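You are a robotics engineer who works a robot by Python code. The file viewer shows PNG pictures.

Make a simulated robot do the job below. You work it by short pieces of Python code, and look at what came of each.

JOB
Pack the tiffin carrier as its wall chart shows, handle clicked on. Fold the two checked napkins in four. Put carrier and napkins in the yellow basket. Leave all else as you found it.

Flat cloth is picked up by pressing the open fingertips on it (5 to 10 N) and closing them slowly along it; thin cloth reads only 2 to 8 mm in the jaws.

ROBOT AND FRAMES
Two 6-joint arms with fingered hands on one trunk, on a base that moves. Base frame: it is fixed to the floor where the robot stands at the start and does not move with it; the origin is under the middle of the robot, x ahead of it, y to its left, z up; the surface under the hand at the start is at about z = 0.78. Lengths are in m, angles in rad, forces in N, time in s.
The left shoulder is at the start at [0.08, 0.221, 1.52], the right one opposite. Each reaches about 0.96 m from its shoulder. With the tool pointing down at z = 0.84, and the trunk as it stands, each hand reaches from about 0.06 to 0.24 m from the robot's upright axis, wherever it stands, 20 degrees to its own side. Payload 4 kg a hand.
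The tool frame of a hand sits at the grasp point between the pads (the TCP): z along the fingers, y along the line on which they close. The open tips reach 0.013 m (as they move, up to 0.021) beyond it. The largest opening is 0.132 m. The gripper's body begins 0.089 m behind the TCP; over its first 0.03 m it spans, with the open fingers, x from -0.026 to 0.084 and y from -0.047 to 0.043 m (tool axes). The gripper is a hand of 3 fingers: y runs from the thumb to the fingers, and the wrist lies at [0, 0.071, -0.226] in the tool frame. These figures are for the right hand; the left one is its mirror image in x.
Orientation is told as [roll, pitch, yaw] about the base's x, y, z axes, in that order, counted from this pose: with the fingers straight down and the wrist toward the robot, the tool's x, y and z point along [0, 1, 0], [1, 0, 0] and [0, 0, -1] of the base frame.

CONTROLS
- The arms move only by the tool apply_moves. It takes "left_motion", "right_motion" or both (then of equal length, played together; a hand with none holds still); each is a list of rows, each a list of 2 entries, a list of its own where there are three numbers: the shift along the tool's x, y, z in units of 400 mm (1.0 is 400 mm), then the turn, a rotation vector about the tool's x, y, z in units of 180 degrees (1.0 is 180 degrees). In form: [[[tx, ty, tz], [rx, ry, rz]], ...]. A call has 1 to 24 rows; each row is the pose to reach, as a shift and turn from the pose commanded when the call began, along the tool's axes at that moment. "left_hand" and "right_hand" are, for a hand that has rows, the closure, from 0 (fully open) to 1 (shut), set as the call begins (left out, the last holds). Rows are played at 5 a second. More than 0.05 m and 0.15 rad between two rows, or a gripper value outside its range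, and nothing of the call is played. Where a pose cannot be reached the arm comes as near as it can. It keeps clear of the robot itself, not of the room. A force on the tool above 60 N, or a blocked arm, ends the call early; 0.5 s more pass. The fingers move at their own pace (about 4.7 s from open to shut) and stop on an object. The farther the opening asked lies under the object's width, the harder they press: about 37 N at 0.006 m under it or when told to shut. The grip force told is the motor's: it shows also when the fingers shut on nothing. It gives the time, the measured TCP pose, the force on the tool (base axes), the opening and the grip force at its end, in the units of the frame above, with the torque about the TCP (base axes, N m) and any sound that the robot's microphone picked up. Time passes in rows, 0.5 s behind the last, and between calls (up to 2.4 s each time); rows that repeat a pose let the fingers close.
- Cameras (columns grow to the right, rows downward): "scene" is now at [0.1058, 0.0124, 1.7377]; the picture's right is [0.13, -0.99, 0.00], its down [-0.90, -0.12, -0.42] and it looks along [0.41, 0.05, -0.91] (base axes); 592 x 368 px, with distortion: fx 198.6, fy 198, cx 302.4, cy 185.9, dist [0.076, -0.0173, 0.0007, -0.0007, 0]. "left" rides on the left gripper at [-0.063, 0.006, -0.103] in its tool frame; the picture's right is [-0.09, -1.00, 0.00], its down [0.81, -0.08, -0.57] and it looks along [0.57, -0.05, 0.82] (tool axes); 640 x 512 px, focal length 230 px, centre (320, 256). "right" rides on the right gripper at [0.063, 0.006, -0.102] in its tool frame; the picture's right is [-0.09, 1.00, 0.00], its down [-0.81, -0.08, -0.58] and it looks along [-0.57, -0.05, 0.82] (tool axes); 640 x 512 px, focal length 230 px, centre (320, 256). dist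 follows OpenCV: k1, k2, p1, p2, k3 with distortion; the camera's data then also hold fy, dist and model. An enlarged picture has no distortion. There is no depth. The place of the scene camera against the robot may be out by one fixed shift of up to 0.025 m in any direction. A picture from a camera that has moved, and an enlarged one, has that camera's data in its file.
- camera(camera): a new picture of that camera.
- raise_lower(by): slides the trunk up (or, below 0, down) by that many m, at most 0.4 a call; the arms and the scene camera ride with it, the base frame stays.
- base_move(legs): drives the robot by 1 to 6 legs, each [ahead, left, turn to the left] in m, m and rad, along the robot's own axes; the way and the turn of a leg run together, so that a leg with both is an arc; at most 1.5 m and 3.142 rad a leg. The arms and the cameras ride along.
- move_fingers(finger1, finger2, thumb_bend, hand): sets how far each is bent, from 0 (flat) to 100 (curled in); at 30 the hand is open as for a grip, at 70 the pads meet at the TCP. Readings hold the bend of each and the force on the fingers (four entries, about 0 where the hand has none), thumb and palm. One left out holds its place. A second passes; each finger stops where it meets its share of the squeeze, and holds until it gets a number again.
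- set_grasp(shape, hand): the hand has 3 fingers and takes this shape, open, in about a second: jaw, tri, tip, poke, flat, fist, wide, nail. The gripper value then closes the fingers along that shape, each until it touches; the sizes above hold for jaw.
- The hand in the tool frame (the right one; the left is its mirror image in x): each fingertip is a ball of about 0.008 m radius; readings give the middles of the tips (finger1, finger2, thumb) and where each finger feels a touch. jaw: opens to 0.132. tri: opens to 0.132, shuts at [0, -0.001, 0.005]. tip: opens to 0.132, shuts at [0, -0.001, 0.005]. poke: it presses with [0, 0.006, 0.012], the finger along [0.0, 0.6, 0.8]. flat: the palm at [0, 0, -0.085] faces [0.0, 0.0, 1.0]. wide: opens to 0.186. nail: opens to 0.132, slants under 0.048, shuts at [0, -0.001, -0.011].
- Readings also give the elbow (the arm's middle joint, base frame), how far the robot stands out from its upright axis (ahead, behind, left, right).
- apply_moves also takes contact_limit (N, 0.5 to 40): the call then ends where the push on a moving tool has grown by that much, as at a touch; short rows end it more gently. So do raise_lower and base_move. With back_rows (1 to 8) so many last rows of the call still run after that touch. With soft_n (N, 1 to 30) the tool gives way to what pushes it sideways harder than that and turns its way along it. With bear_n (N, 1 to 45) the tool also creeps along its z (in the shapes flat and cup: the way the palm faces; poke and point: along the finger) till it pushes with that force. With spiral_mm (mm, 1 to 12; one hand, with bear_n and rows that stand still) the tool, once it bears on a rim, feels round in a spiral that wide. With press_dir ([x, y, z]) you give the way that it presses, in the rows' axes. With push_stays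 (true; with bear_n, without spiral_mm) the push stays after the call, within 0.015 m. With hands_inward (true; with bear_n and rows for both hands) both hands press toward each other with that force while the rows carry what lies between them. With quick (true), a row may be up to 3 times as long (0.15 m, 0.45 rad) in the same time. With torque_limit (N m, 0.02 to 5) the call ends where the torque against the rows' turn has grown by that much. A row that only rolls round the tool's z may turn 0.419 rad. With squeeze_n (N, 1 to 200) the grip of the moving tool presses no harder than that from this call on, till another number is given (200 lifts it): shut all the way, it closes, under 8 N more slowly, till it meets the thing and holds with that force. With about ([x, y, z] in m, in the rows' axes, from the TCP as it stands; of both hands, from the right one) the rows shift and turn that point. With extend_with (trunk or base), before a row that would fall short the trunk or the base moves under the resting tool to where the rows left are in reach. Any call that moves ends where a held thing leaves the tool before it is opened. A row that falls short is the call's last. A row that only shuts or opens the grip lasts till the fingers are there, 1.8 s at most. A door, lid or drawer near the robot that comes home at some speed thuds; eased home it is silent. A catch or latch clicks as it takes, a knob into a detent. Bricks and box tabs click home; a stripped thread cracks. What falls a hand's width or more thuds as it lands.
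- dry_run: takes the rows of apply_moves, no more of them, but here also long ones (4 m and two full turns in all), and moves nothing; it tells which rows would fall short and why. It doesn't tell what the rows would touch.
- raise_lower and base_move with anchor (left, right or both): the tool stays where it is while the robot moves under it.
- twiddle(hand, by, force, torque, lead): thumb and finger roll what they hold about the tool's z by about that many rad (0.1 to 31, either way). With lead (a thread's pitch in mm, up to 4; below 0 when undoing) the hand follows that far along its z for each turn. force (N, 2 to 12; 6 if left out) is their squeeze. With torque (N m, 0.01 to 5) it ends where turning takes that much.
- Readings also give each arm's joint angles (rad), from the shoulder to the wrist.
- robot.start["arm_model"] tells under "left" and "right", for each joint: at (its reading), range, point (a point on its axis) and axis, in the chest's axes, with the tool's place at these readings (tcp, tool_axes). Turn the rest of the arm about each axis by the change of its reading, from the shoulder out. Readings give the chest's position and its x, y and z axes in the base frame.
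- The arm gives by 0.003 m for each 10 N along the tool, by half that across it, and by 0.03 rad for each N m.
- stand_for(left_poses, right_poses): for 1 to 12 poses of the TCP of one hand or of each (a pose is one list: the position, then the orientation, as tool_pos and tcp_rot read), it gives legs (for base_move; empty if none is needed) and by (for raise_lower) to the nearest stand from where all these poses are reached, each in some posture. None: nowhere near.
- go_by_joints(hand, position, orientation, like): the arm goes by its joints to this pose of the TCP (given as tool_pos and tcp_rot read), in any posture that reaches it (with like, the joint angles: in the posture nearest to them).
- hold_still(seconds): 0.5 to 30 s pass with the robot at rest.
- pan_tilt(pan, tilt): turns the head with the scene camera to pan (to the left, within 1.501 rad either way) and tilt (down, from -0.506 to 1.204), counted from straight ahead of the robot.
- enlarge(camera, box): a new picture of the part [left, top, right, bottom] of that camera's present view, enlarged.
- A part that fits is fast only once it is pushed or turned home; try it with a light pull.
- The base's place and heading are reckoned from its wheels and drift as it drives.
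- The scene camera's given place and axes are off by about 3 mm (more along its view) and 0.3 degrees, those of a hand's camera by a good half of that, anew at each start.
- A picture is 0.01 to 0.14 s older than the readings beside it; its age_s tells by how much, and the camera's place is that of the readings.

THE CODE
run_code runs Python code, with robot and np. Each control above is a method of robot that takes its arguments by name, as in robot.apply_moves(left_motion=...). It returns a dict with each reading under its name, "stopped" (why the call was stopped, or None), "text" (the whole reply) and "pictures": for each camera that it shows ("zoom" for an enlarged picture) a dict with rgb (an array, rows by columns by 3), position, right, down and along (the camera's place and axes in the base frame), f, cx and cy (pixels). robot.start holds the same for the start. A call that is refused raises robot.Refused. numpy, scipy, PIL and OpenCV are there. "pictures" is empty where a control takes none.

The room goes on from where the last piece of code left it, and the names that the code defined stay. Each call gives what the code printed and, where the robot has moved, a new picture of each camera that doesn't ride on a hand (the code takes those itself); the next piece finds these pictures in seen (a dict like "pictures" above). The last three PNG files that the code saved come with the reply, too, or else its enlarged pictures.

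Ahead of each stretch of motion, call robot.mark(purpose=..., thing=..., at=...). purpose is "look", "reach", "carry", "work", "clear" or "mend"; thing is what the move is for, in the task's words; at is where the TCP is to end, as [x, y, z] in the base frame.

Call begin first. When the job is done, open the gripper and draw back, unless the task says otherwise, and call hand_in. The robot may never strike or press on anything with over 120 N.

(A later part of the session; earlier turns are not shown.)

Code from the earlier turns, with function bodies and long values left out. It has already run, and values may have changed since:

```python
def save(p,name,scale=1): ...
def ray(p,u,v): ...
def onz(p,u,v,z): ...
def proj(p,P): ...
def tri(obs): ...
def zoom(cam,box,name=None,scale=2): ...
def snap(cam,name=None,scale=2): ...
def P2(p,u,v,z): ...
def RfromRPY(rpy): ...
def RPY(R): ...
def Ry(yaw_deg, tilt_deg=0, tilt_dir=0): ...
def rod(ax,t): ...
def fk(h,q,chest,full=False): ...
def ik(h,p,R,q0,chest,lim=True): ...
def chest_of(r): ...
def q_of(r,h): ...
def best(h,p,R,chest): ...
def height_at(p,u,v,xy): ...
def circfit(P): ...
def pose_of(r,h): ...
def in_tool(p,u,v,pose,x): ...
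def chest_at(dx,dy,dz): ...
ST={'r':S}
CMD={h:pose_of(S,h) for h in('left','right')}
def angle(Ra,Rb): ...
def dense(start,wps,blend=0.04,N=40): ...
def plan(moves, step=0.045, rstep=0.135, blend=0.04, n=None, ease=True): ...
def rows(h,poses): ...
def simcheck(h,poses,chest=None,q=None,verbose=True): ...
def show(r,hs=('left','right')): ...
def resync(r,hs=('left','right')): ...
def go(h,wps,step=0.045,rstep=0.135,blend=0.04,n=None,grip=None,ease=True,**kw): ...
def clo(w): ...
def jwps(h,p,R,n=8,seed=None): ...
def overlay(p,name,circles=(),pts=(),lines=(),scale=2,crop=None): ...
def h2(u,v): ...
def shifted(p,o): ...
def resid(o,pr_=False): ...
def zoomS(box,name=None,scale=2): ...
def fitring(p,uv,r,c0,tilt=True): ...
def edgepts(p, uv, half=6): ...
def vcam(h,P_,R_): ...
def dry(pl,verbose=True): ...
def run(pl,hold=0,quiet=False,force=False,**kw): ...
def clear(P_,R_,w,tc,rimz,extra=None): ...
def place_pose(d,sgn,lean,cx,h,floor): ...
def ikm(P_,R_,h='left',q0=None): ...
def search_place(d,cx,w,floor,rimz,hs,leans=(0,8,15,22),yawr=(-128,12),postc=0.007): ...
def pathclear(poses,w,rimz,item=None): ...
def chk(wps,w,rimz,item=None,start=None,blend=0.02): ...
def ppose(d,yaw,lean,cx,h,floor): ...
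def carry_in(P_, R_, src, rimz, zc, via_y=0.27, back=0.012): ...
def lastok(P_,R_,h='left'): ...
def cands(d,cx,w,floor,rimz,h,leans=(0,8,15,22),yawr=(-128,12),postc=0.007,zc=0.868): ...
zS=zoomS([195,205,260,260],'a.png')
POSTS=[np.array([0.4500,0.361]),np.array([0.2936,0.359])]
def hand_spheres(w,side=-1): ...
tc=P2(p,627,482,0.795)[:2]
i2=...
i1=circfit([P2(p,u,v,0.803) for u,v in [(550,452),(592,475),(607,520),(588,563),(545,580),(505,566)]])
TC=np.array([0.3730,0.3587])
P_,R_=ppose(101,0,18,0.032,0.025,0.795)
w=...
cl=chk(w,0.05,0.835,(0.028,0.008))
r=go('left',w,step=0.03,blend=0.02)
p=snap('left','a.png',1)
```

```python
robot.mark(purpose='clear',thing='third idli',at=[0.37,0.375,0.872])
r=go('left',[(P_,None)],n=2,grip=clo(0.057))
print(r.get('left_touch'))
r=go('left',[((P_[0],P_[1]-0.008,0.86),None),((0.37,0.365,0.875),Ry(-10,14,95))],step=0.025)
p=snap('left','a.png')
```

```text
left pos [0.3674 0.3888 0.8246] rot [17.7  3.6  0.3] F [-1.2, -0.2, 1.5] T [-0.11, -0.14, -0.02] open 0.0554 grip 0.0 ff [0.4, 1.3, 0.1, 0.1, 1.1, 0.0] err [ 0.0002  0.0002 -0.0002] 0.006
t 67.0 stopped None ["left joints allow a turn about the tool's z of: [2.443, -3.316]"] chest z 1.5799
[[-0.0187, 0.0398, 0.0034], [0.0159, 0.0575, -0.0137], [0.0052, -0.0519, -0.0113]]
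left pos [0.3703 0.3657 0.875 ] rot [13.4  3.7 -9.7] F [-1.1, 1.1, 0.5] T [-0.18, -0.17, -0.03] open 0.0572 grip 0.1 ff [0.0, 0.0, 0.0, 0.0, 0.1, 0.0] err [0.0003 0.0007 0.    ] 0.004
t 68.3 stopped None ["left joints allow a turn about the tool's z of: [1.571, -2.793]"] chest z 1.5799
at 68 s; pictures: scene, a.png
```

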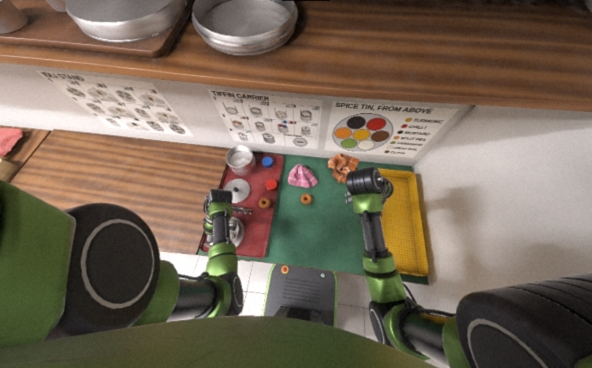

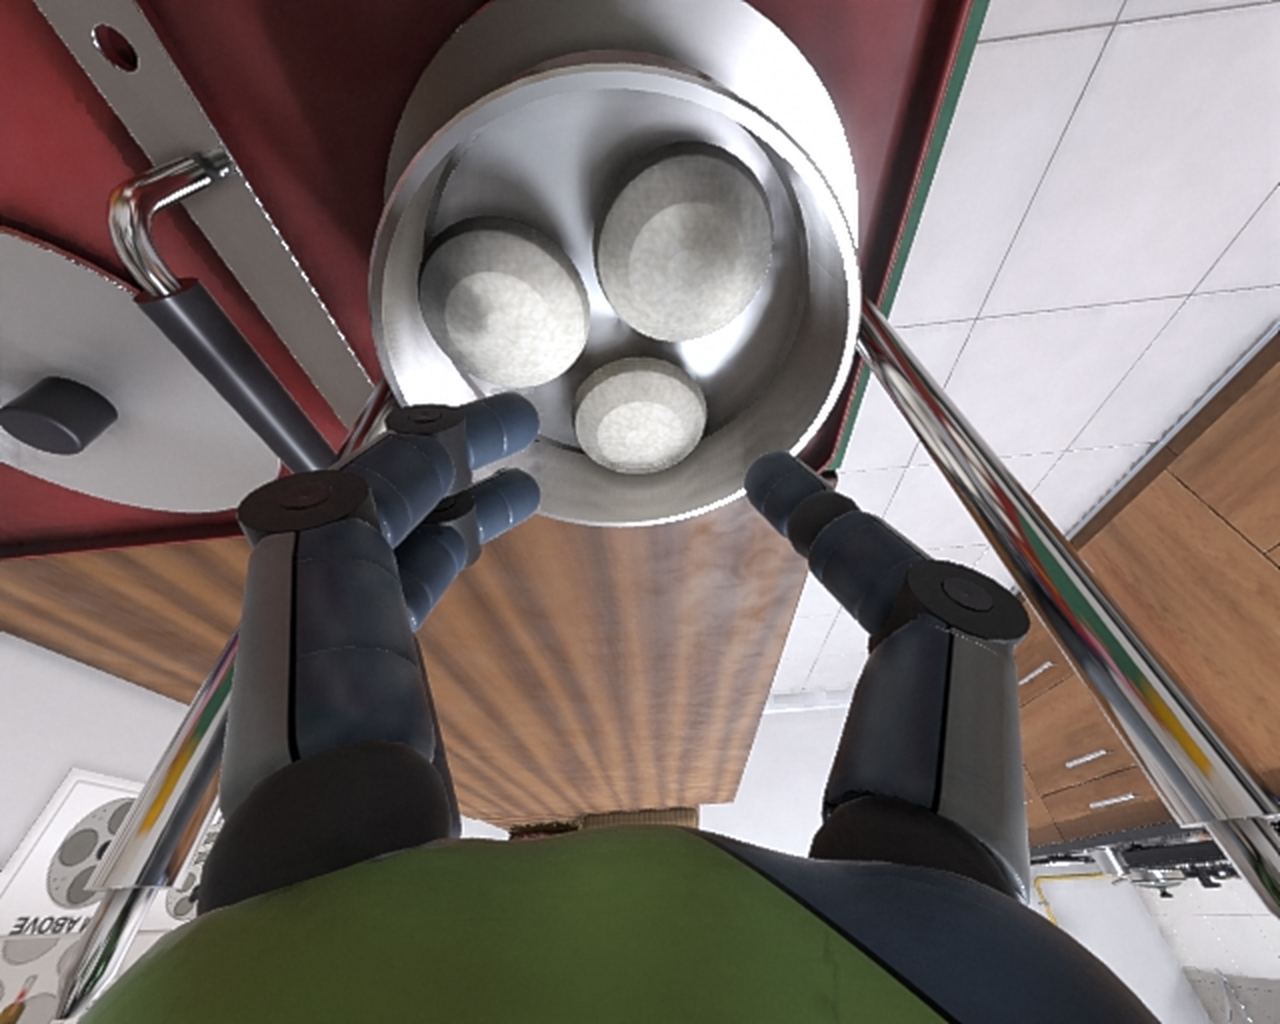

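```python
pI=p
rr=[(368,300),(382,220),(430,140),(510,85),(610,65),(700,78),(780,130),(840,210),(862,300),(848,380),(805,448),(730,503),(640,526),(550,517),(385,380)]
print(fitring(p,edgepts(p,rr,4),0.0705,[0.373,0.36,0.835]),fitring(p,edgepts(p,rr,4),0.0705,[0.373,0.36,0.835],False))
print('postA shoulder',height_at(p,128,885,POSTS[0]),'tip',height_at(p,68,1015,POSTS[0]),'B shoulder',height_at(p,1225,818,POSTS[1]))
print(tri([(p,*h2(68,1015)),(zS,*h2(446,25))]))
w=[((0.375,0.30,0.885),Ry(-30)),((0.44,0.24,0.91),Ry(-60)),((0.64,0.32,0.95),Ry(-105)),((0.762,0.375,0.935),Ry(-125))]
cl=chk(w,0.072,0.835);print(cl);assert cl[1]>0.004
robot.mark(purpose='reach',thing='second tin',at=[0.762,0.375,0.856])
r=go('left',w,blend=0.04,grip=clo(0.070))
p=snap('left','a.png')
```

```text
(array([ 0.3739,  0.3598,  0.8352,  0.0199, -0.0011]), np.float64(0.0004955865356340156)) (array([0.3733, 0.3599, 0.8353, 0.    , 0.    ]), np.float64(0.0008406908959943393))
postA shoulder [0.4492 0.3618 0.9527] tip [0.4486 0.3624 0.966 ] B shoulder [0.294  0.3593 0.9531]
(array([0.4486, 0.3611, 0.9658]), [0.001, 0.001])
[0.0289 0.0072]
left pos [0.7619 0.3754 0.9355] rot [   0.2   -0.1 -124.7] F [-0.7, -0.3, 0.1] T [0.05, -0.1, 0.01] open 0.0689 grip 0.1 ff [0.0, 0.0, 0.0, 0.1, 0.1, 0.0] err [-0.0001  0.0004  0.0005] 0.006
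t 72.3 stopped None ["left joints allow a turn about the tool's z of: [0.524, -0.524]"] chest z 1.5799
at 72 s; pictures: scene, a.png
```

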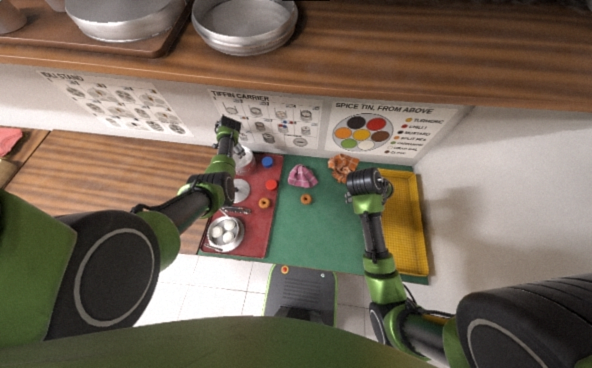

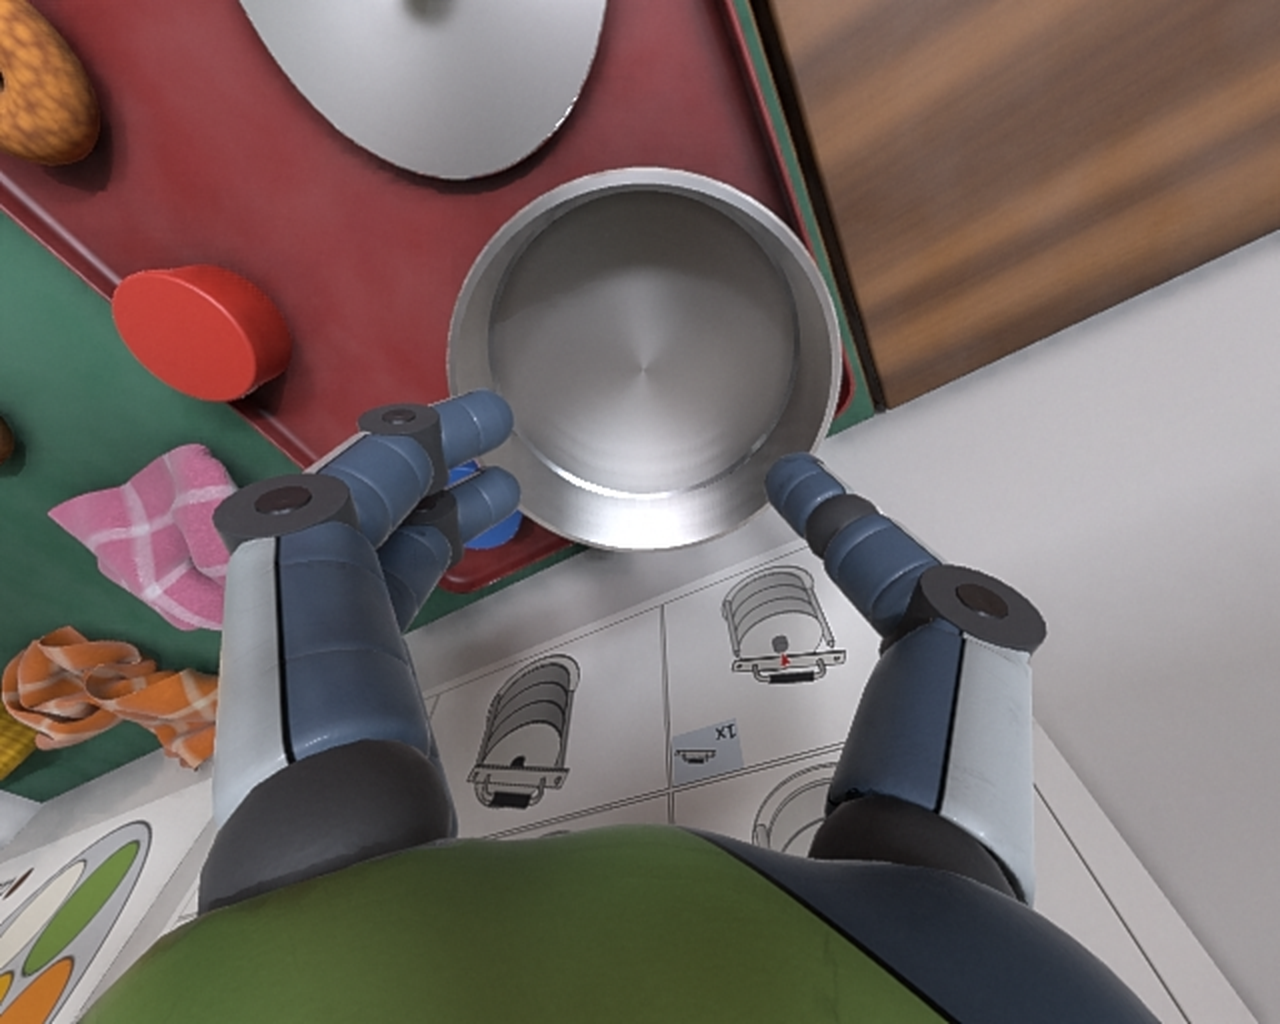

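```python
rr=[(447,350),(465,275),(520,205),(580,174),(640,167),(720,182),(790,235),(830,300),(843,360),(830,430),(745,523),(700,542),(640,550),(570,539),(530,519)]
print(fitring(p,edgepts(p,rr,4),0.0705,[0.763,0.375,0.877]),fitring(p,edgepts(p,rr,4),0.0705,[0.763,0.375,0.877],False),P2(p,644,369,0.837))
zS=zoomS([198,205,254,257],'a.png')
```

```text
(array([0.7642, 0.3753, 0.878 , 0.0753, 0.0119]), np.float64(0.0011108965301206697)) (array([0.7631, 0.3747, 0.8754, 0.    , 0.    ]), np.float64(0.00171358667683906)) [0.7631 0.3755 0.837 ]
at 72 s; pictures: a.png
```

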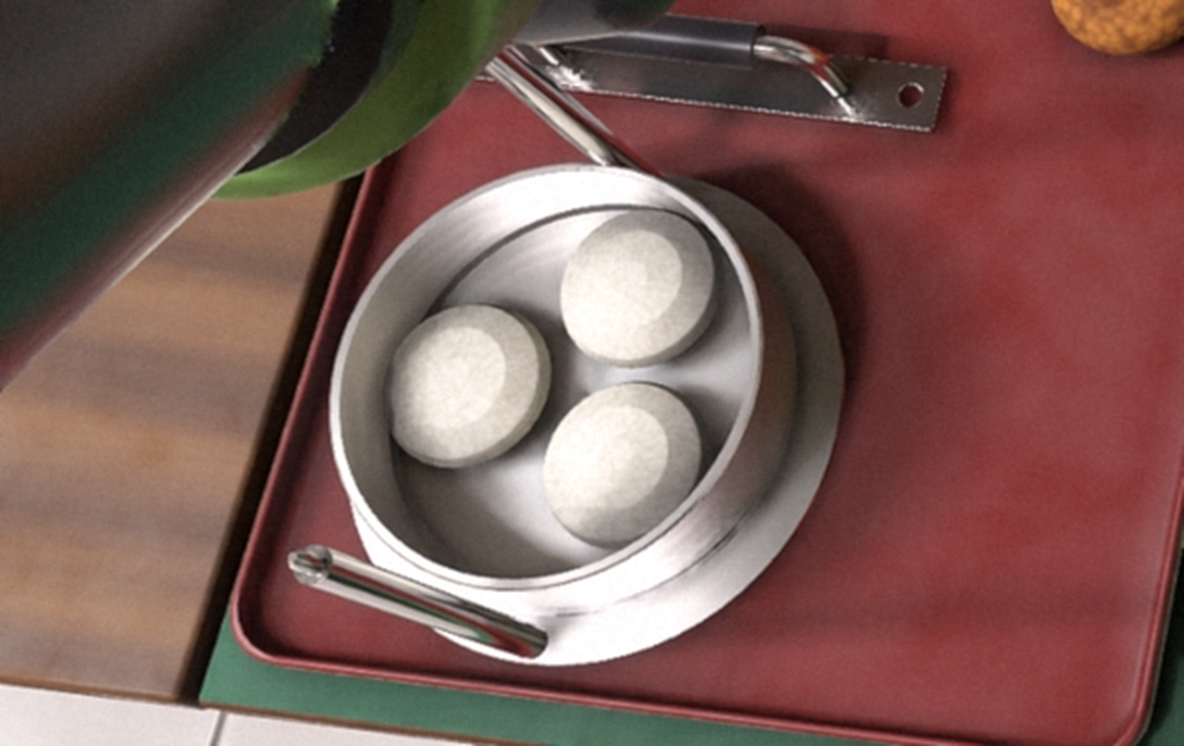

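```python
r=robot.raise_lower(by=-0.07);resync(r);show(r,['left'])
r=go('left',[((0.7630,0.3752,0.8545),Ry(-125))],n=2)
print(r.get('left_touch'))
r=go('left',[(CMD['left'][0],None)],n=6,grip=clo(0.089),squeeze_n=200)
print(r['left_fingertips'],r.get('left_touch'))
```

```text
left pos [0.763  0.3757 0.8654] rot [   0.2   -0.1 -125.2] F [0.1, 0.2, 1.2] T [-0.05, 0.06, 0.0] open 0.0689 grip 0.0 ff [0.0, 0.1, 0.2, 0.1, 0.0, 0.0] err [0. 0. 0.] 0.000
t 73.6 stopped None [] chest z 1.51
left pos [0.7626 0.3747 0.8545] rot [  -0.2    0.1 -124.7] F [-0.7, 1.0, 2.2] T [-0.15, 0.0, -0.02] open 0.0689 grip 0.2 ff [0.0, 1.7, 0.0, 0.0, 0.1, 0.0] err [-0.0004 -0.0005  0.    ] 0.007
t 74.5 stopped None ["left joints allow a turn about the tool's z of: [0.524, -0.524]"] chest z 1.5103
[None, [0.0126, 0.0445, 0.0143], None]
left pos [0.7619 0.3746 0.8548] rot [  -0.1   -0.1 -124.7] F [0.2, 0.4, 3.0] T [-0.21, 0.14, 0.01] open 0.0842 grip 0.0 ff [15.4, 19.7, 0.0, 0.0, 32.6, 0.0] err [-0.0011 -0.0006  0.0003] 0.006
t 76.9 stopped None ["left joints allow a turn about the tool's z of: [0.524, -0.524]"] chest z 1.5102
[[-0.0125, 0.0492, 0.0057], [0.0129, 0.0493, 0.0062], [0.0001, -0.0491, 0.0047]] [[-0.0153, 0.0656, -0.0256], [0.0118, 0.0659, -0.0256], [-0.0003, -0.0652, -0.027]]
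at 77 s; pictures: scene
```

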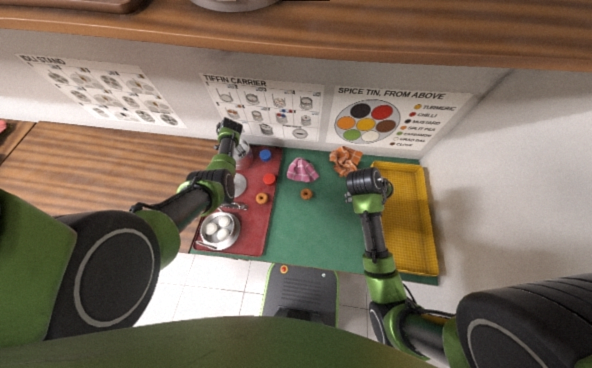

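```python
robot.mark(purpose='carry',thing='second tin',at=[0.372,0.360,0.858])
r=go('left',[((0.7625,0.375,0.88),None)],step=0.012)
print(r.get('left_touch'))
assert r['left_finger forces'][4]>15
r=go('left',[((0.73,0.373,0.96),Ry(-118)),((0.56,0.365,1.015),Ry(-90)),((0.40,0.361,1.012),Ry(-66)),((0.372,0.360,1.005),Ry(-63))],step=0.04,blend=0.06)
print(r['left_fingertips'],r.get('left_touch'))
p=snap('left','a.png')
```

```text
left pos [0.7616 0.3742 0.8797] rot [  -0.2    0.2 -124.7] F [0.2, 0.3, -0.9] T [-0.03, 0.03, 0.0] open 0.0868 grip 0.1 ff [25.4, 29.1, 0.1, 0.0, 50.5, 0.0] err [-0.0009 -0.0008 -0.0003] 0.008
t 79.3 stopped None ["left joints allow a turn about the tool's z of: [0.524, -0.698]"] chest z 1.5102
[[-0.0141, 0.0661, -0.0264], [0.0115, 0.0662, -0.0271], [0.0004, -0.0648, -0.0274]]
left pos [0.371  0.3571 1.0059] rot [ -0.1   0.1 -62.8] F [-0.2, 0.4, -0.7] T [-0.06, -0.03, 0.01] open 0.0853 grip 0.1 ff [30.6, 32.7, 0.1, 0.1, 51.9, 0.0] err [-0.001  -0.0029  0.0009] 0.005
t 82.6 stopped None ["left joints allow a turn about the tool's z of: [0.175, -0.175]"] chest z 1.5102
[[-0.0122, 0.0522, 0.0055], [0.0123, 0.0519, 0.005], [-0.0002, -0.0475, 0.0052]] [[-0.014, 0.0668, -0.025], [0.0122, 0.0675, -0.0263], [0.0, -0.0643, -0.0264]]
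at 83 s; pictures: scene, a.png
```

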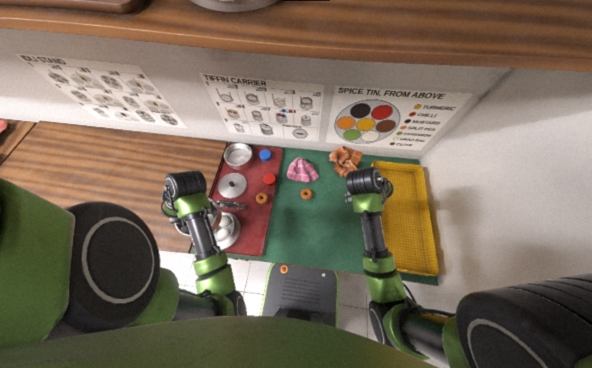

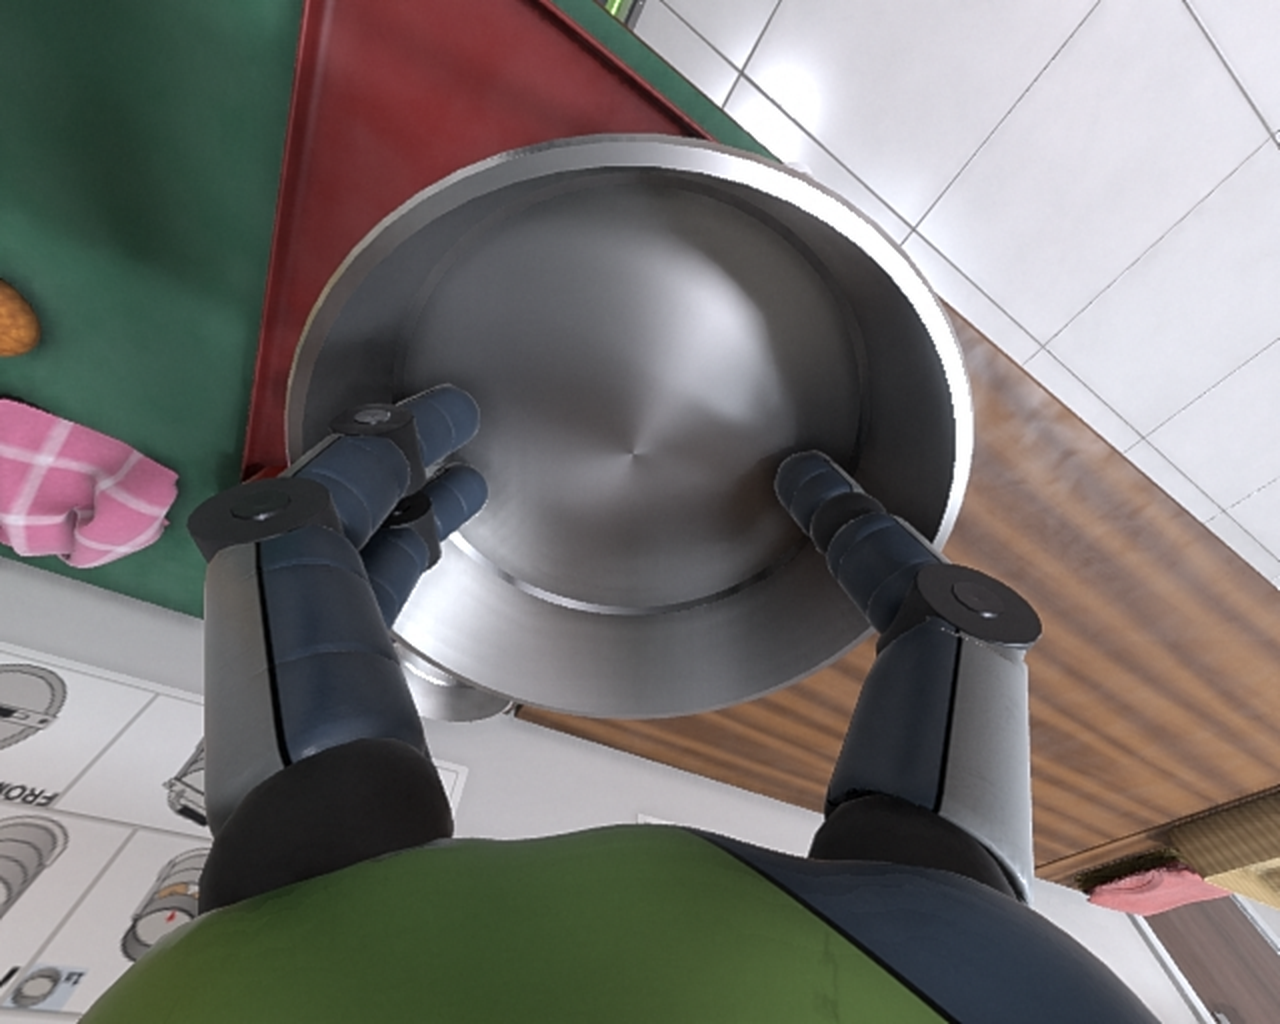

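```python
resync(ST['r'],['left'])
rr=[(285,420),(312,318),(390,215),(490,158),(630,133),(750,152),(860,212),(945,315),(974,430),(958,520),(865,640),(780,688),(630,719),(510,701),(420,657)]
Pm,Rm=pose_of(ST['r'],'left')
x,e=fitring(p,edgepts(p,rr,4),0.0705,[0.372,0.36,1.03],False);print(x[:3]-Pm,e,P2(p,633,455,x[2]-0.0405)-Pm)
off=(0.5*(x[:3]+P2(p,633,455,x[2]-0.0405))-Pm)[:2]
c=np.r_[np.array([0.3722,0.3600])-off,0];print(c)
r=go('left',[(c+[0,0,1.0],Ry(-63)),(c+[0,0,0.945],Ry(-60))],step=0.015,contact_limit=5,blend=0.003)
if not r['stopped']:
    r=go('left',[(c+[0,0,0.872],Ry(-57))],step=0.025)
    c=np.r_[np.array([0.3730,0.3598])-off,0]
    r=go('left',[(c+[0,0,0.864],None),(c+[0,0,0.848],None)],step=0.004,contact_limit=5,ease=False)
p=snap('left','a.png',1);zS=zoomS([190,195,285,265],'c.png',1)
```

```text
[ 0.0017 -0.0017  0.0219] 0.0025178568702562965 [ 0.0014 -0.0014 -0.0186]
[0.3706 0.3615 0.    ]
left pos [0.3703 0.3624 0.9447] rot [  0.3  -0.1 -60.1] F [-0.6, 0.0, 0.1] T [-0.03, -0.08, 0.01] open 0.0884 grip 0.0 ff [30.8, 32.7, 0.0, 0.1, 50.3, 0.1] err [-0.0003  0.0009 -0.0003] 0.006
t 85.7 stopped None ["left joints allow a turn about the tool's z of: [0.175, -0.349]"] chest z 1.5102
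left pos [0.3705 0.3625 0.8719] rot [  0.    0.  -57.1] F [0.3, -0.5, 0.4] T [0.06, 0.04, 0.01] open 0.0868 grip 0.0 ff [26.5, 33.1, 0.0, 0.0, 47.8, 0.1] err [-0.0001  0.001  -0.0001] 0.002
t 87.1 stopped None ["left joints allow a turn about the tool's z of: [0.349, -0.698]"] chest z 1.5102
left pos [0.3717 0.3625 0.8593] rot [  0.    0.2 -57.1] F [-0.1, 0.3, 1.5] T [0.05, 0.03, 0.0] open 0.0858 grip 0.1 ff [23.0, 27.2, 0.1, 0.0, 47.5, 0.0] err [0.0003 0.0012 0.0113] 0.004
t 88.9 stopped stopped in row 6 (left hand): the force on the tool changed by as much as was asked; the commanded pose now lies on the row's line, as far along as the tool got ["left joints allow a turn about the tool's z of: [0.349, -0.698]", "stopped in row 6 (left hand): the force on the tool changed by as much as was asked; the commanded pose now lies on the row's line, as far along as the tool got"] chest z 1.5101
at 89 s; pictures: scene, a.png, c.png
```

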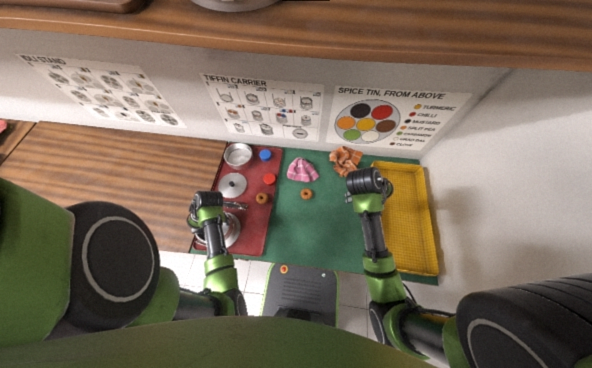

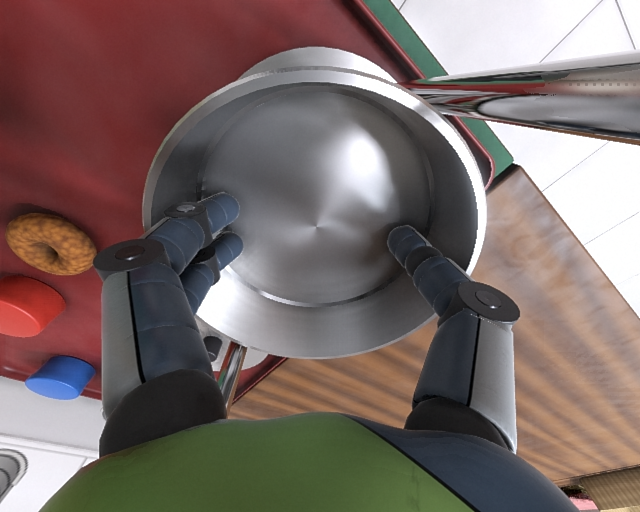

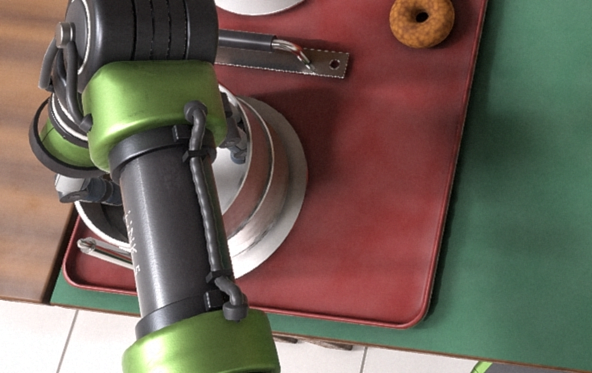

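```python
robot.mark(purpose='clear',thing='second tin',at=[0.374,0.355,0.915])
p0=CMD['left'][0]
r=run({'left':[(p0,Ry(-57))]*3},left_hand=clo(0.070))
print(r.get('left_touch'))
r=go('left',[((0.372,0.361,0.895),None),((0.378,0.345,0.918),None)],step=0.025)
p=snap('left','a.png')
for d in (0,15,30,45,180,195,210,225):
    for h in (0.022,0.026,0.030,0.034):
        cs=cands(d,0.032,0.061,0.841,0.881,h,zc=0.914,yawr=(-100,0))
        if cs: print(d,cs[:3]);break
```

```text
left pos [0.3715 0.3622 0.8585] rot [  0.    0.  -57.1] F [-0.4, 0.7, 2.1] T [-0.19, -0.07, -0.01] open 0.0692 grip 0.1 ff [1.1, 0.4, 0.1, 0.1, 0.1, 0.1] err [-0.0002 -0.0003 -0.0008] 0.002
t 90.6 stopped None ["left joints allow a turn about the tool's z of: [0.349, -0.698]"] chest z 1.5102
[[-0.0107, 0.0444, 0.0142], [0.0119, 0.0442, 0.0132], None]
left pos [0.3779 0.3447 0.9167] rot [  0.    0.  -57.1] F [-0.2, 0.7, 0.2] T [-0.1, -0.02, 0.0] open 0.0694 grip 0.0 ff [0.0, 0.0, 0.0, 0.0, 0.0, 0.0] err [-0.0001 -0.0003 -0.0013] 0.002
t 92.0 stopped None ["left joints allow a turn about the tool's z of: [0.175, -0.349]"] chest z 1.5102
0 [(0.0151, 0.001, 0.52, 0.034, 0, -100), (0.0087, 0.0022, 0.48, 0.034, 8, -100)]
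15 [(0.0076, 0.0004, 0.51, 0.03, 8, -85)]
30 [(0.0081, 0.0001, 0.5, 0.022, 22, -70)]
45 [(0.0099, 0.0001, 0.54, 0.022, 22, -55)]
180 [(0.0197, 0.0001, 0.3, 0.022, 22, -80)]
195 [(0.0182, 0.0001, 0.13, 0.022, 22, -65)]
210 [(0.0168, 0.0001, 0.05, 0.026, 15, -50)]
at 92 s; pictures: scene, a.png
```

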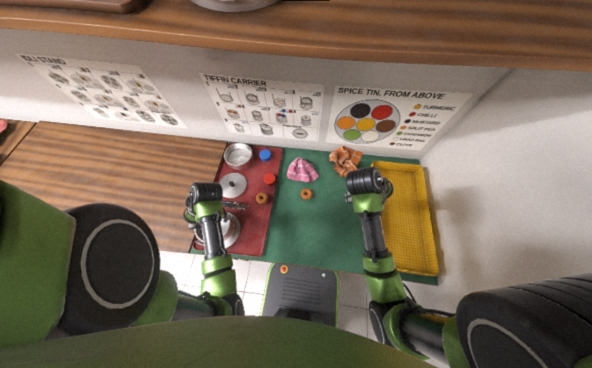

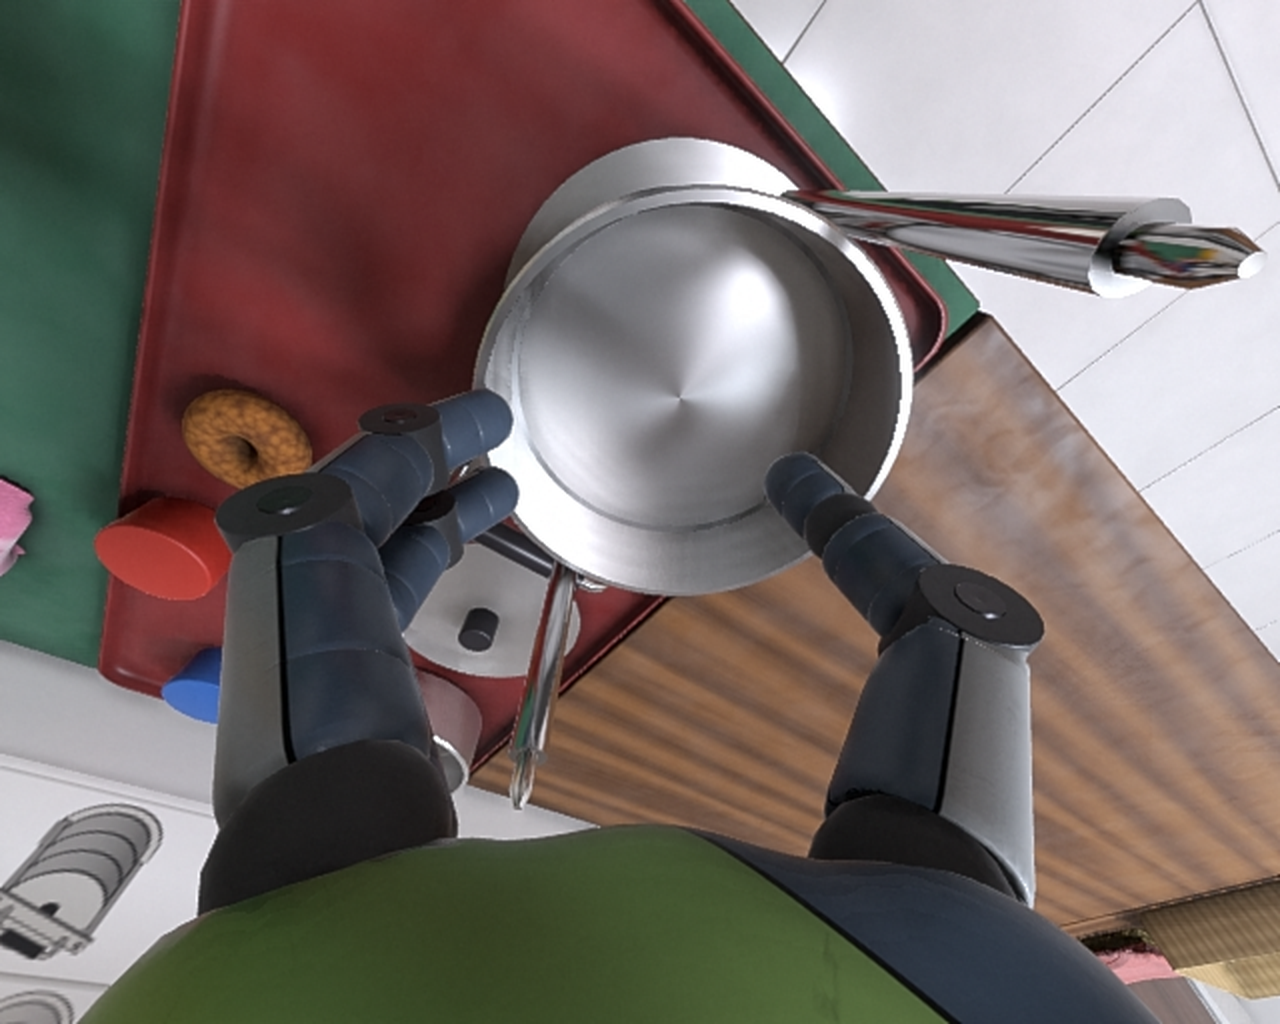

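```python
print(P2(p,680,400,0.841),P2(p,246,440,0.795),'postB tip',height_at(p,1250,264,POSTS[1]),'postA tip',height_at(p,519,806,POSTS[0]))
w=[((0.39,0.28,0.918),None),((0.47,0.225,0.89),Ry(-52)),((0.5498,0.2072,0.84),Ry(-50)),((0.5498,0.2072,0.7995),None)]
cl=chk(w,0.070,0.881);print(cl);assert cl[0]>0.005 and cl[1]>0.005
robot.mark(purpose='reach',thing='vada on the tray',at=[0.55,0.207,0.80])
r=go('left',w,step=0.035,blend=0.03)
p=snap('left','a.png',1)
```

```text
[0.3724 0.3612 0.841 ] [0.5446 0.2077 0.795 ] postB tip [0.2936 0.359  0.9656] postA tip [0.4496 0.3618 0.9653]
[0.0117 0.0427]
['left hand would fall short: row 5 (row 5: joint 5 at its end (1 is at the shoulder); short by 0.01 m and 0.017 rad; another posture of the arm reaches the last pose; with extend_with the robot looks for a place from which the rows are in reach)']
left rows 10 err 0.0075 margin 0.00 jump 0.15 q [-0.06  0.13  1.2  -0.5  -1.82 -0.81] worst [0.46 0.23 0.89] [-0.01 -0.17  1.81 -0.6  -2.01 -1.07]
Traceback (most recent call last):
  File "code63", line 6, in <module>
    r=go('left',w,step=0.035,blend=0.03)
  File "code11", line 83, in go
    return run(plan({h:wps},step,rstep,blend,n,ease),**kw)
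  File "code31", line 14, in run
    raise RuntimeError('unreachable')
RuntimeError: unreachable
at 92 s; pictures: scene
```

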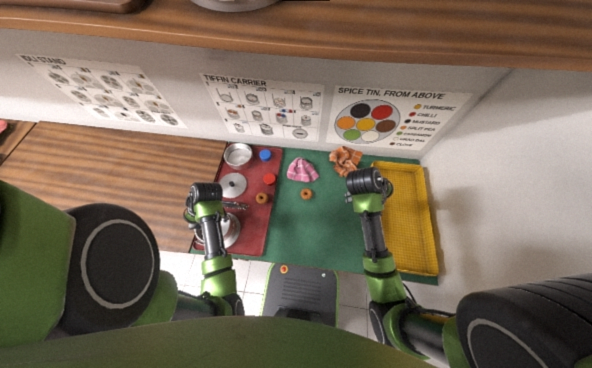

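```python
w=[((0.39,0.28,0.918),Ry(-62,5,0)),((0.47,0.225,0.885),Ry(-60,8,0)),((0.5495,0.2072,0.835),Ry(-55)),((0.5495,0.2072,0.7997),None)]
r=go('left',w,step=0.035,blend=0.03)
print(r.get('left_touch'))
p=snap('left','a.png',1)
```

```text
["left hand would fall short: row 2 (row 2: the arm would meet the robot's body; short by 0.023 m and 0.052 rad; another posture of the arm reaches the last pose; with extend_with the robot looks for a place from which the rows are in reach)"]
left rows 10 err 0.0000 margin 0.12 jump 0.18 q [-0.07  0.12  1.21 -0.53 -1.79 -0.88] worst [0.54 0.21 0.84] [-0.07  0.03  1.44 -0.56 -1.89 -0.96]
Traceback (most recent call last):
  File "code64", line 3, in <module>
    r=go('left',w,step=0.035,blend=0.03)
  File "code11", line 83, in go
    return run(plan({h:wps},step,rstep,blend,n,ease),**kw)
  File "code31", line 14, in run
    raise RuntimeError('unreachable')
RuntimeError: unreachable
at 92 s; pictures: scene
```

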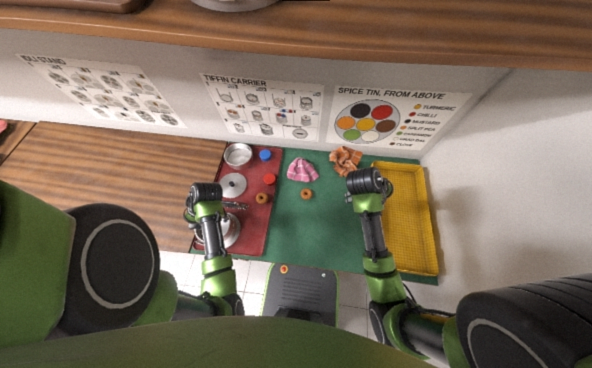

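```python
w=[((0.395,0.28,0.916),Ry(-57)),((0.47,0.225,0.882),Ry(-60,5,0)),((0.5495,0.2072,0.835),Ry(-55)),((0.5495,0.2072,0.7997),None)]
r=go('left',w,step=0.035,blend=0.03)
print(r.get('left_touch'))
p=snap('left','a.png',1)
```

```text
left pos [0.5498 0.2076 0.7991] rot [  0.   -0.1 -55. ] F [-0.3, 0.5, 1.2] T [-0.09, -0.06, 0.02] open 0.0697 grip 0.0 ff [0.0, 0.1, 0.0, 0.0, 0.0, 0.1] err [ 0.0003  0.0004 -0.0006] 0.002
t 94.5 stopped None ["left joints allow a turn about the tool's z of: [1.92, -4.014]"] chest z 1.5102
None
at 95 s; pictures: scene, a.png
```

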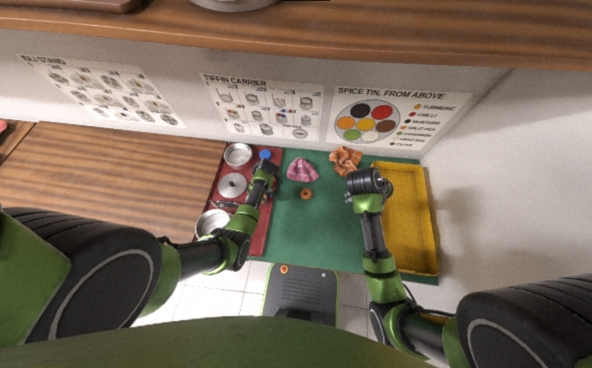

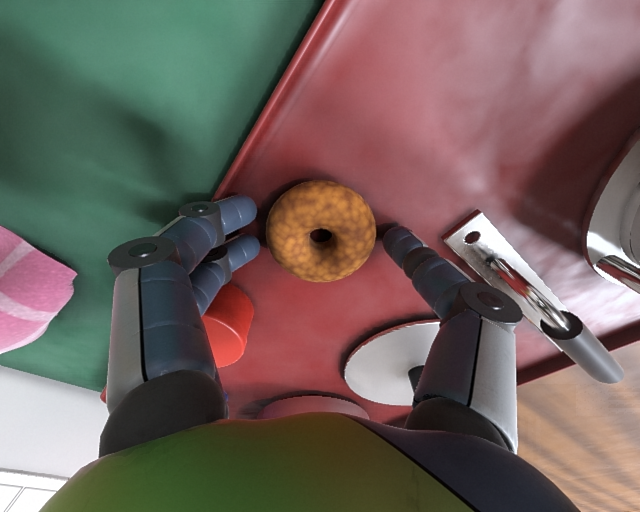

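```python
r=go('left',[(CMD['left'][0],None)],n=4,grip=1.0,squeeze_n=4)
print(r['left_fingertips'],r.get('left_touch'))
TC=np.array([0.3727,0.3605])
for d,yaw,lean,h in((15,-85,8,0.03),(20,-78,12,0.027),(25,-72,16,0.025),(30,-66,18,0.024)):
    P_,R_=ppose(d,yaw,lean,0.033,h,0.841)
    w=[((0.545,0.21,0.83),None),((0.44,0.24,0.90),Ry(-62)),((0.402,0.29,0.916),Ry(-62)),((0.398,0.355,0.915),Ry(yaw+5,lean*0.6,d)),(P_,R_)]
    print(d,np.round(clear(P_,R_,0.062,TC,0.881),4),chk(w,0.055,0.881,(0.03,0.008)),dry(plan({'left':w},step=0.03,blend=0.02)))
```

```text
left pos [0.5502 0.2076 0.799 ] rot [  0.   -0.1 -55.1] F [-0.6, 0.8, 0.9] T [-0.13, -0.1, 0.02] open 0.0528 grip 4.1 ff [1.8, 1.3, 0.1, 0.1, 3.1, 0.0] err [ 0.0007  0.0004 -0.0007] 0.003
t 96.3 stopped None ["left joints allow a turn about the tool's z of: [1.92, -4.014]"] chest z 1.5102
[[-0.0117, 0.0352, 0.004], [0.0119, 0.034, 0.0045], [-0.0004, -0.0351, 0.0044]] [[-0.0094, 0.0297, 0.006], [0.0088, 0.0279, 0.0047], [0.0007, -0.0283, 0.004]]
["left hand would fall short: row 10, 11, 12, 13 (row 10: the arm would meet the robot's body; short by 0.006 m and 0.035 rad; the last pose is in reach with the trunk moved by 0.05 m; with extend_with the robot looks for a place from which the rows are in reach)"]
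15 [-0.0005  0.0078] [0.0015 0.0078 0.0038] False
["left hand would fall short: row 10, 11, 12 (row 10: the arm would meet the robot's body; short by 0.03 m and 0.122 rad; the last pose is in reach with the trunk moved by 0.05 m; with extend_with the robot looks for a place from which the rows are in reach)"]
20 [-0.0009  0.0034] [0.0005 0.0034 0.0036] False
["left hand would fall short: row 9, 10, 11, 12 (row 9: the arm would meet the robot's body; short by 0.004 m and 0.017 rad; the last pose is in reach with the trunk moved by 0.05 m; with extend_with the robot looks for a place from which the rows are in reach)"]
25 [-0.0015  0.0051] [0.0001 0.0051 0.0036] False
["left hand would fall short: row 10, 11, 12, 13 (row 10: the arm would meet the robot's body; short by 0.009 m and 0.035 rad; the last pose is in reach with the trunk moved by 0.05 m; with extend_with the robot looks for a place from which the rows are in reach)"]
30 [-0.0017  0.011 ] [-0.0001  0.011   0.0036] False
at 96 s; pictures: scene
```

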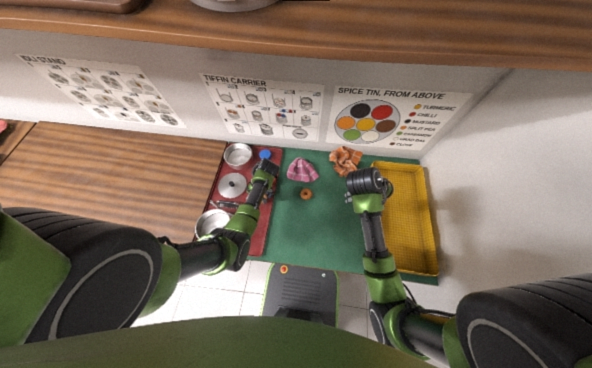

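```python
for d,yaw,lean,h,cx in((182,-78,24,0.027,0.035),(182,-76,26,0.029,0.036),(185,-76,22,0.029,0.035)):
    P_,R_=ppose(d,yaw,lean,cx,h,0.841)
    w=[((0.545,0.21,0.83),None),((0.44,0.235,0.905),Ry(-66)),((0.375,0.28,0.922),Ry(-66,8,d)),((0.365,0.35,0.92),Ry(-70,lean*0.7,d)),(P_+[0.008,0,0.025],R_),(P_,R_)]
    print(d,np.round(clear(P_,R_,0.062,TC,0.881),4),chk(w,0.055,0.881,(0.03,0.008)),dry(plan({'left':w},step=0.03,blend=0.02)))
for d,yaw,lean,h,cx in((2,-98,0,0.030,0.028),(5,-92,0,0.030,0.027),(10,-86,0,0.030,0.027),(10,-86,3,0.030,0.028)):
    P_,R_=ppose(d,yaw,lean,cx,h,0.841)
    w=[((0.545,0.21,0.83),None),((0.44,0.24,0.90),Ry(-62)),((0.402,0.29,0.916),Ry(-62)),((0.398,0.355,0.915),Ry(yaw+5,0,d)),(P_,R_)]
    print(d,np.round(clear(P_,R_,0.062,TC,0.881),4),chk(w,0.055,0.881,(0.03,0.008)),dry(plan({'left':w},step=0.03,blend=0.02)))
```

```text
182 [0.0001 0.0199] [0.0018 0.0199 0.0018] True
182 [0.0001 0.0167] [0.0022 0.0167 0.0011] True
185 [0.0002 0.0256] [0.002  0.0256 0.0017] True
["left hand would fall short: row 12 (row 12: the arm would meet the robot's body; short by 0.01 m and 0.105 rad; another posture of the arm reaches the last pose; with extend_with the robot looks for a place from which the rows are in reach)"]
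2 [0.0009 0.0174] [0.0025 0.0174 0.0096] False
5 [0.001  0.0184] [0.0025 0.0184 0.0106] True
10 [0.0006 0.0188] [0.0022 0.0188 0.0106] True
10 [0.0006 0.0147] [0.0023 0.0147 0.0092] True
at 96 s; pictures: scene
```

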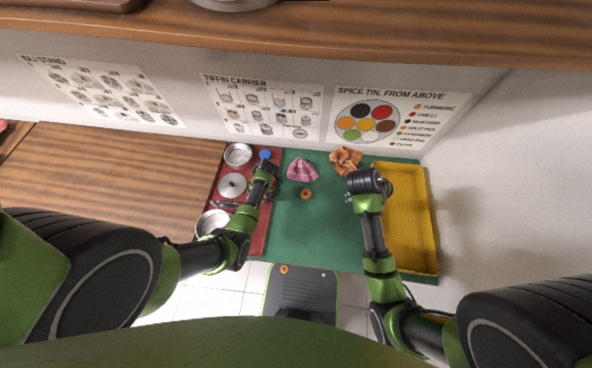

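```python
d,yaw,lean,h,cx=185,-76,22,0.028,0.0345
P_,R_=ppose(d,yaw,lean,cx,h,0.841)
w=[((0.545,0.21,0.83),None),((0.44,0.235,0.908),Ry(-66)),((0.375,0.28,0.925),Ry(-68,8,d)),((0.365,0.35,0.922),Ry(-72,lean*0.7,d)),(P_+[0.008,0,0.025],R_),(P_,R_)]
print(chk(w,0.055,0.881,(0.03,0.008)))
robot.mark(purpose='carry',thing='first vada',at=P_.tolist())
r=go('left',w,step=0.03,blend=0.02)
print(r.get('left_touch'))
assert r['left_grasp_force']>2 and np.linalg.norm(r['left_force'])<5
robot.mark(purpose='clear',thing='first vada',at=[0.365,0.35,0.922])
r=go('left',[(P_,None)],n=2,grip=clo(0.062))
print(r.get('left_touch'))
r=go('left',[(P_+[0.008,0,0.025],R_),((0.365,0.35,0.922),Ry(-72,14,d))],step=0.025)
p=snap('left','a.png')
```

```text
[0.002  0.0251 0.0022]
left pos [0.3397 0.3573 0.8724] rot [-21.7   3.1 -76.5] F [0.5, 0.2, 1.2] T [-0.02, 0.01, 0.03] open 0.0528 grip 4.4 ff [1.8, 1.3, 0.0, 0.1, 3.2, 0.0] err [-0.0005 -0.0004 -0.0012] 0.005
t 99.6 stopped None ["left joints allow a turn about the tool's z of: [1.047, -0.524]"] chest z 1.5102
[[-0.0088, 0.0287, 0.0043], [0.0089, 0.0284, 0.0053], [-0.0002, -0.0281, 0.0039]]
left pos [0.3402 0.3573 0.8727] rot [-21.7   3.1 -76.5] F [1.3, 0.1, 1.8] T [0.0, 0.03, 0.03] open 0.0608 grip 0.0 ff [1.1, 0.0, 0.0, 0.1, 1.3, 0.0] err [ 0.     -0.0004 -0.0009] 0.005
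t 100.9 stopped None ["left joints allow a turn about the tool's z of: [1.047, -0.524]"] chest z 1.5102
[[-0.0158, 0.0582, -0.0109], None, [-0.0016, -0.0538, -0.0101]]
left pos [0.3647 0.3494 0.9211] rot [-13.4   3.1 -72.2] F [0.5, 0.5, 0.6] T [-0.08, 0.08, 0.03] open 0.0619 grip 0.0 ff [0.0, 0.0, 0.0, 0.1, 0.1, 0.0] err [-0.0003 -0.0006 -0.0009] 0.005
t 102.3 stopped None ["left joints allow a turn about the tool's z of: [0.698, -0.349]"] chest z 1.5102
at 102 s; pictures: scene, a.png
```

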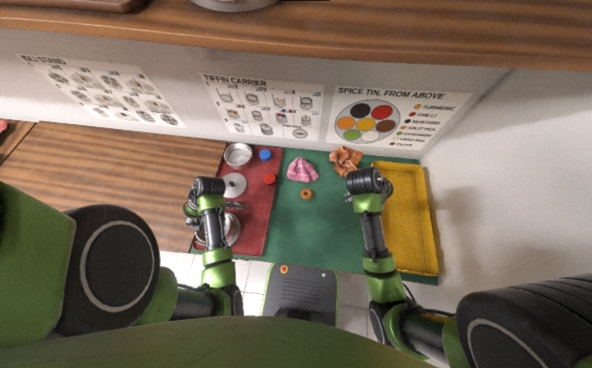

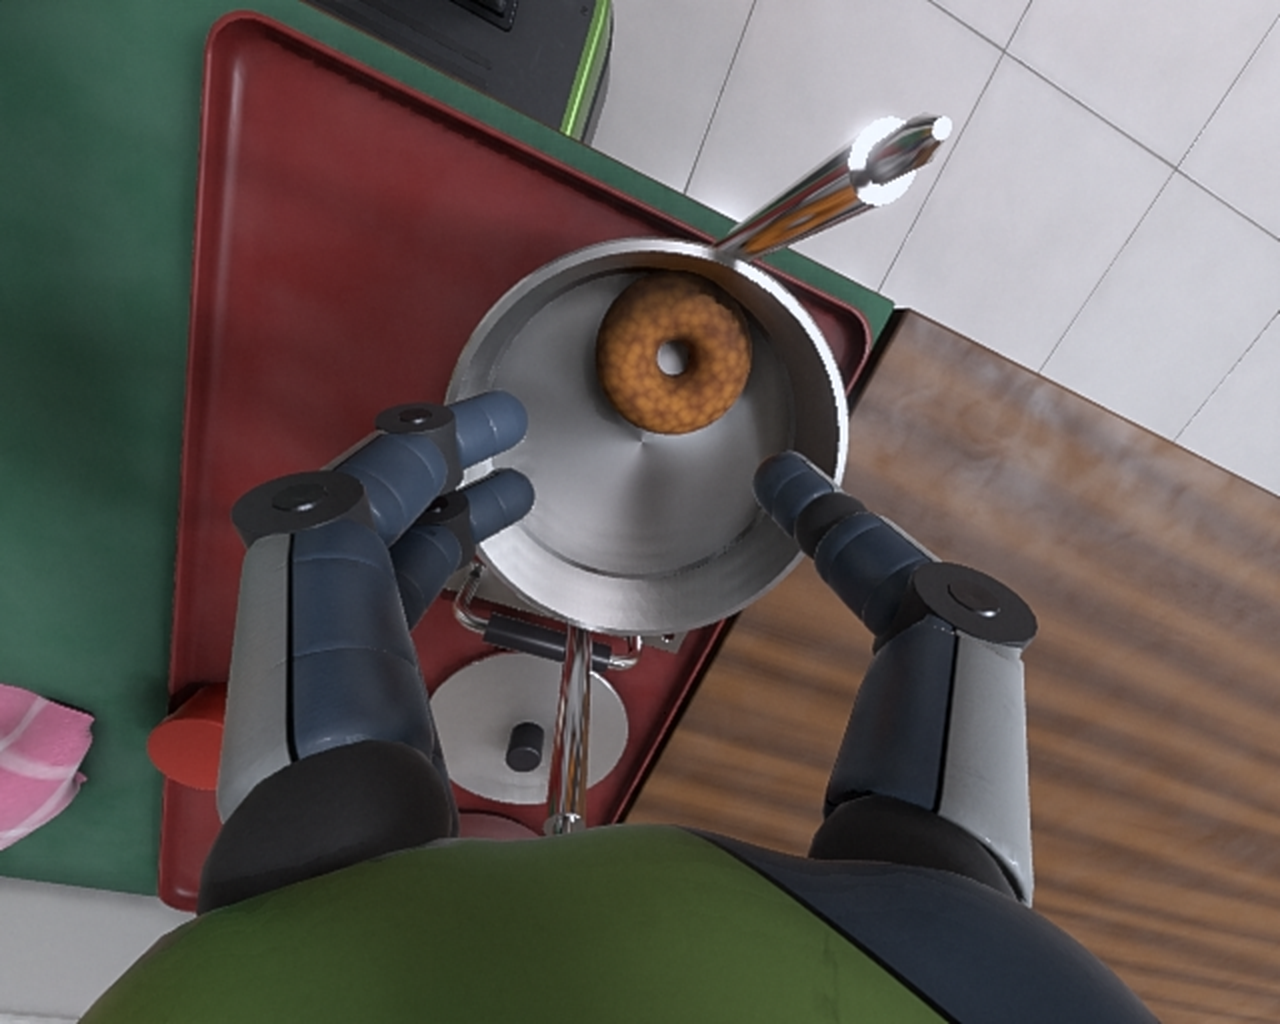

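```python
tc=P2(p,644,440,0.841);print(tc,P2(p,673,355,0.851)-tc)
w=[((0.38,0.28,0.922),Ry(-70,6,185)),((0.50,0.12,0.89),Ry(-88)),((0.602,-0.0068,0.835),Ry(-100)),((0.602,-0.0068,0.7955),None)]
cl=chk(w,0.070,0.881);print(cl);assert cl[0]>0.005 and cl[1]>0.005
robot.mark(purpose='reach',thing='vada on the mat',at=[0.602,-0.007,0.796])
r=go('left',w,step=0.04,blend=0.03,grip=clo(0.073))
print(r.get('left_touch'))
p=snap('left','a.png')
```

```text
[0.3671 0.3588 0.841 ] [-0.0362 -0.0043  0.01  ]
[0.0227 0.0475]
left pos [ 0.6031 -0.0072  0.7955] rot [   0.2   -0.1 -100. ] F [-0.2, 0.4, 0.2] T [-0.08, -0.03, 0.0] open 0.0725 grip 0.1 ff [0.1, 0.1, 0.0, 0.0, 0.0, 0.0] err [ 0.0011 -0.0004  0.    ] 0.004
t 105.9 stopped None ["left joints allow a turn about the tool's z of: [1.745, -4.363]"] chest z 1.5102
None
at 106 s; pictures: scene, a.png
```

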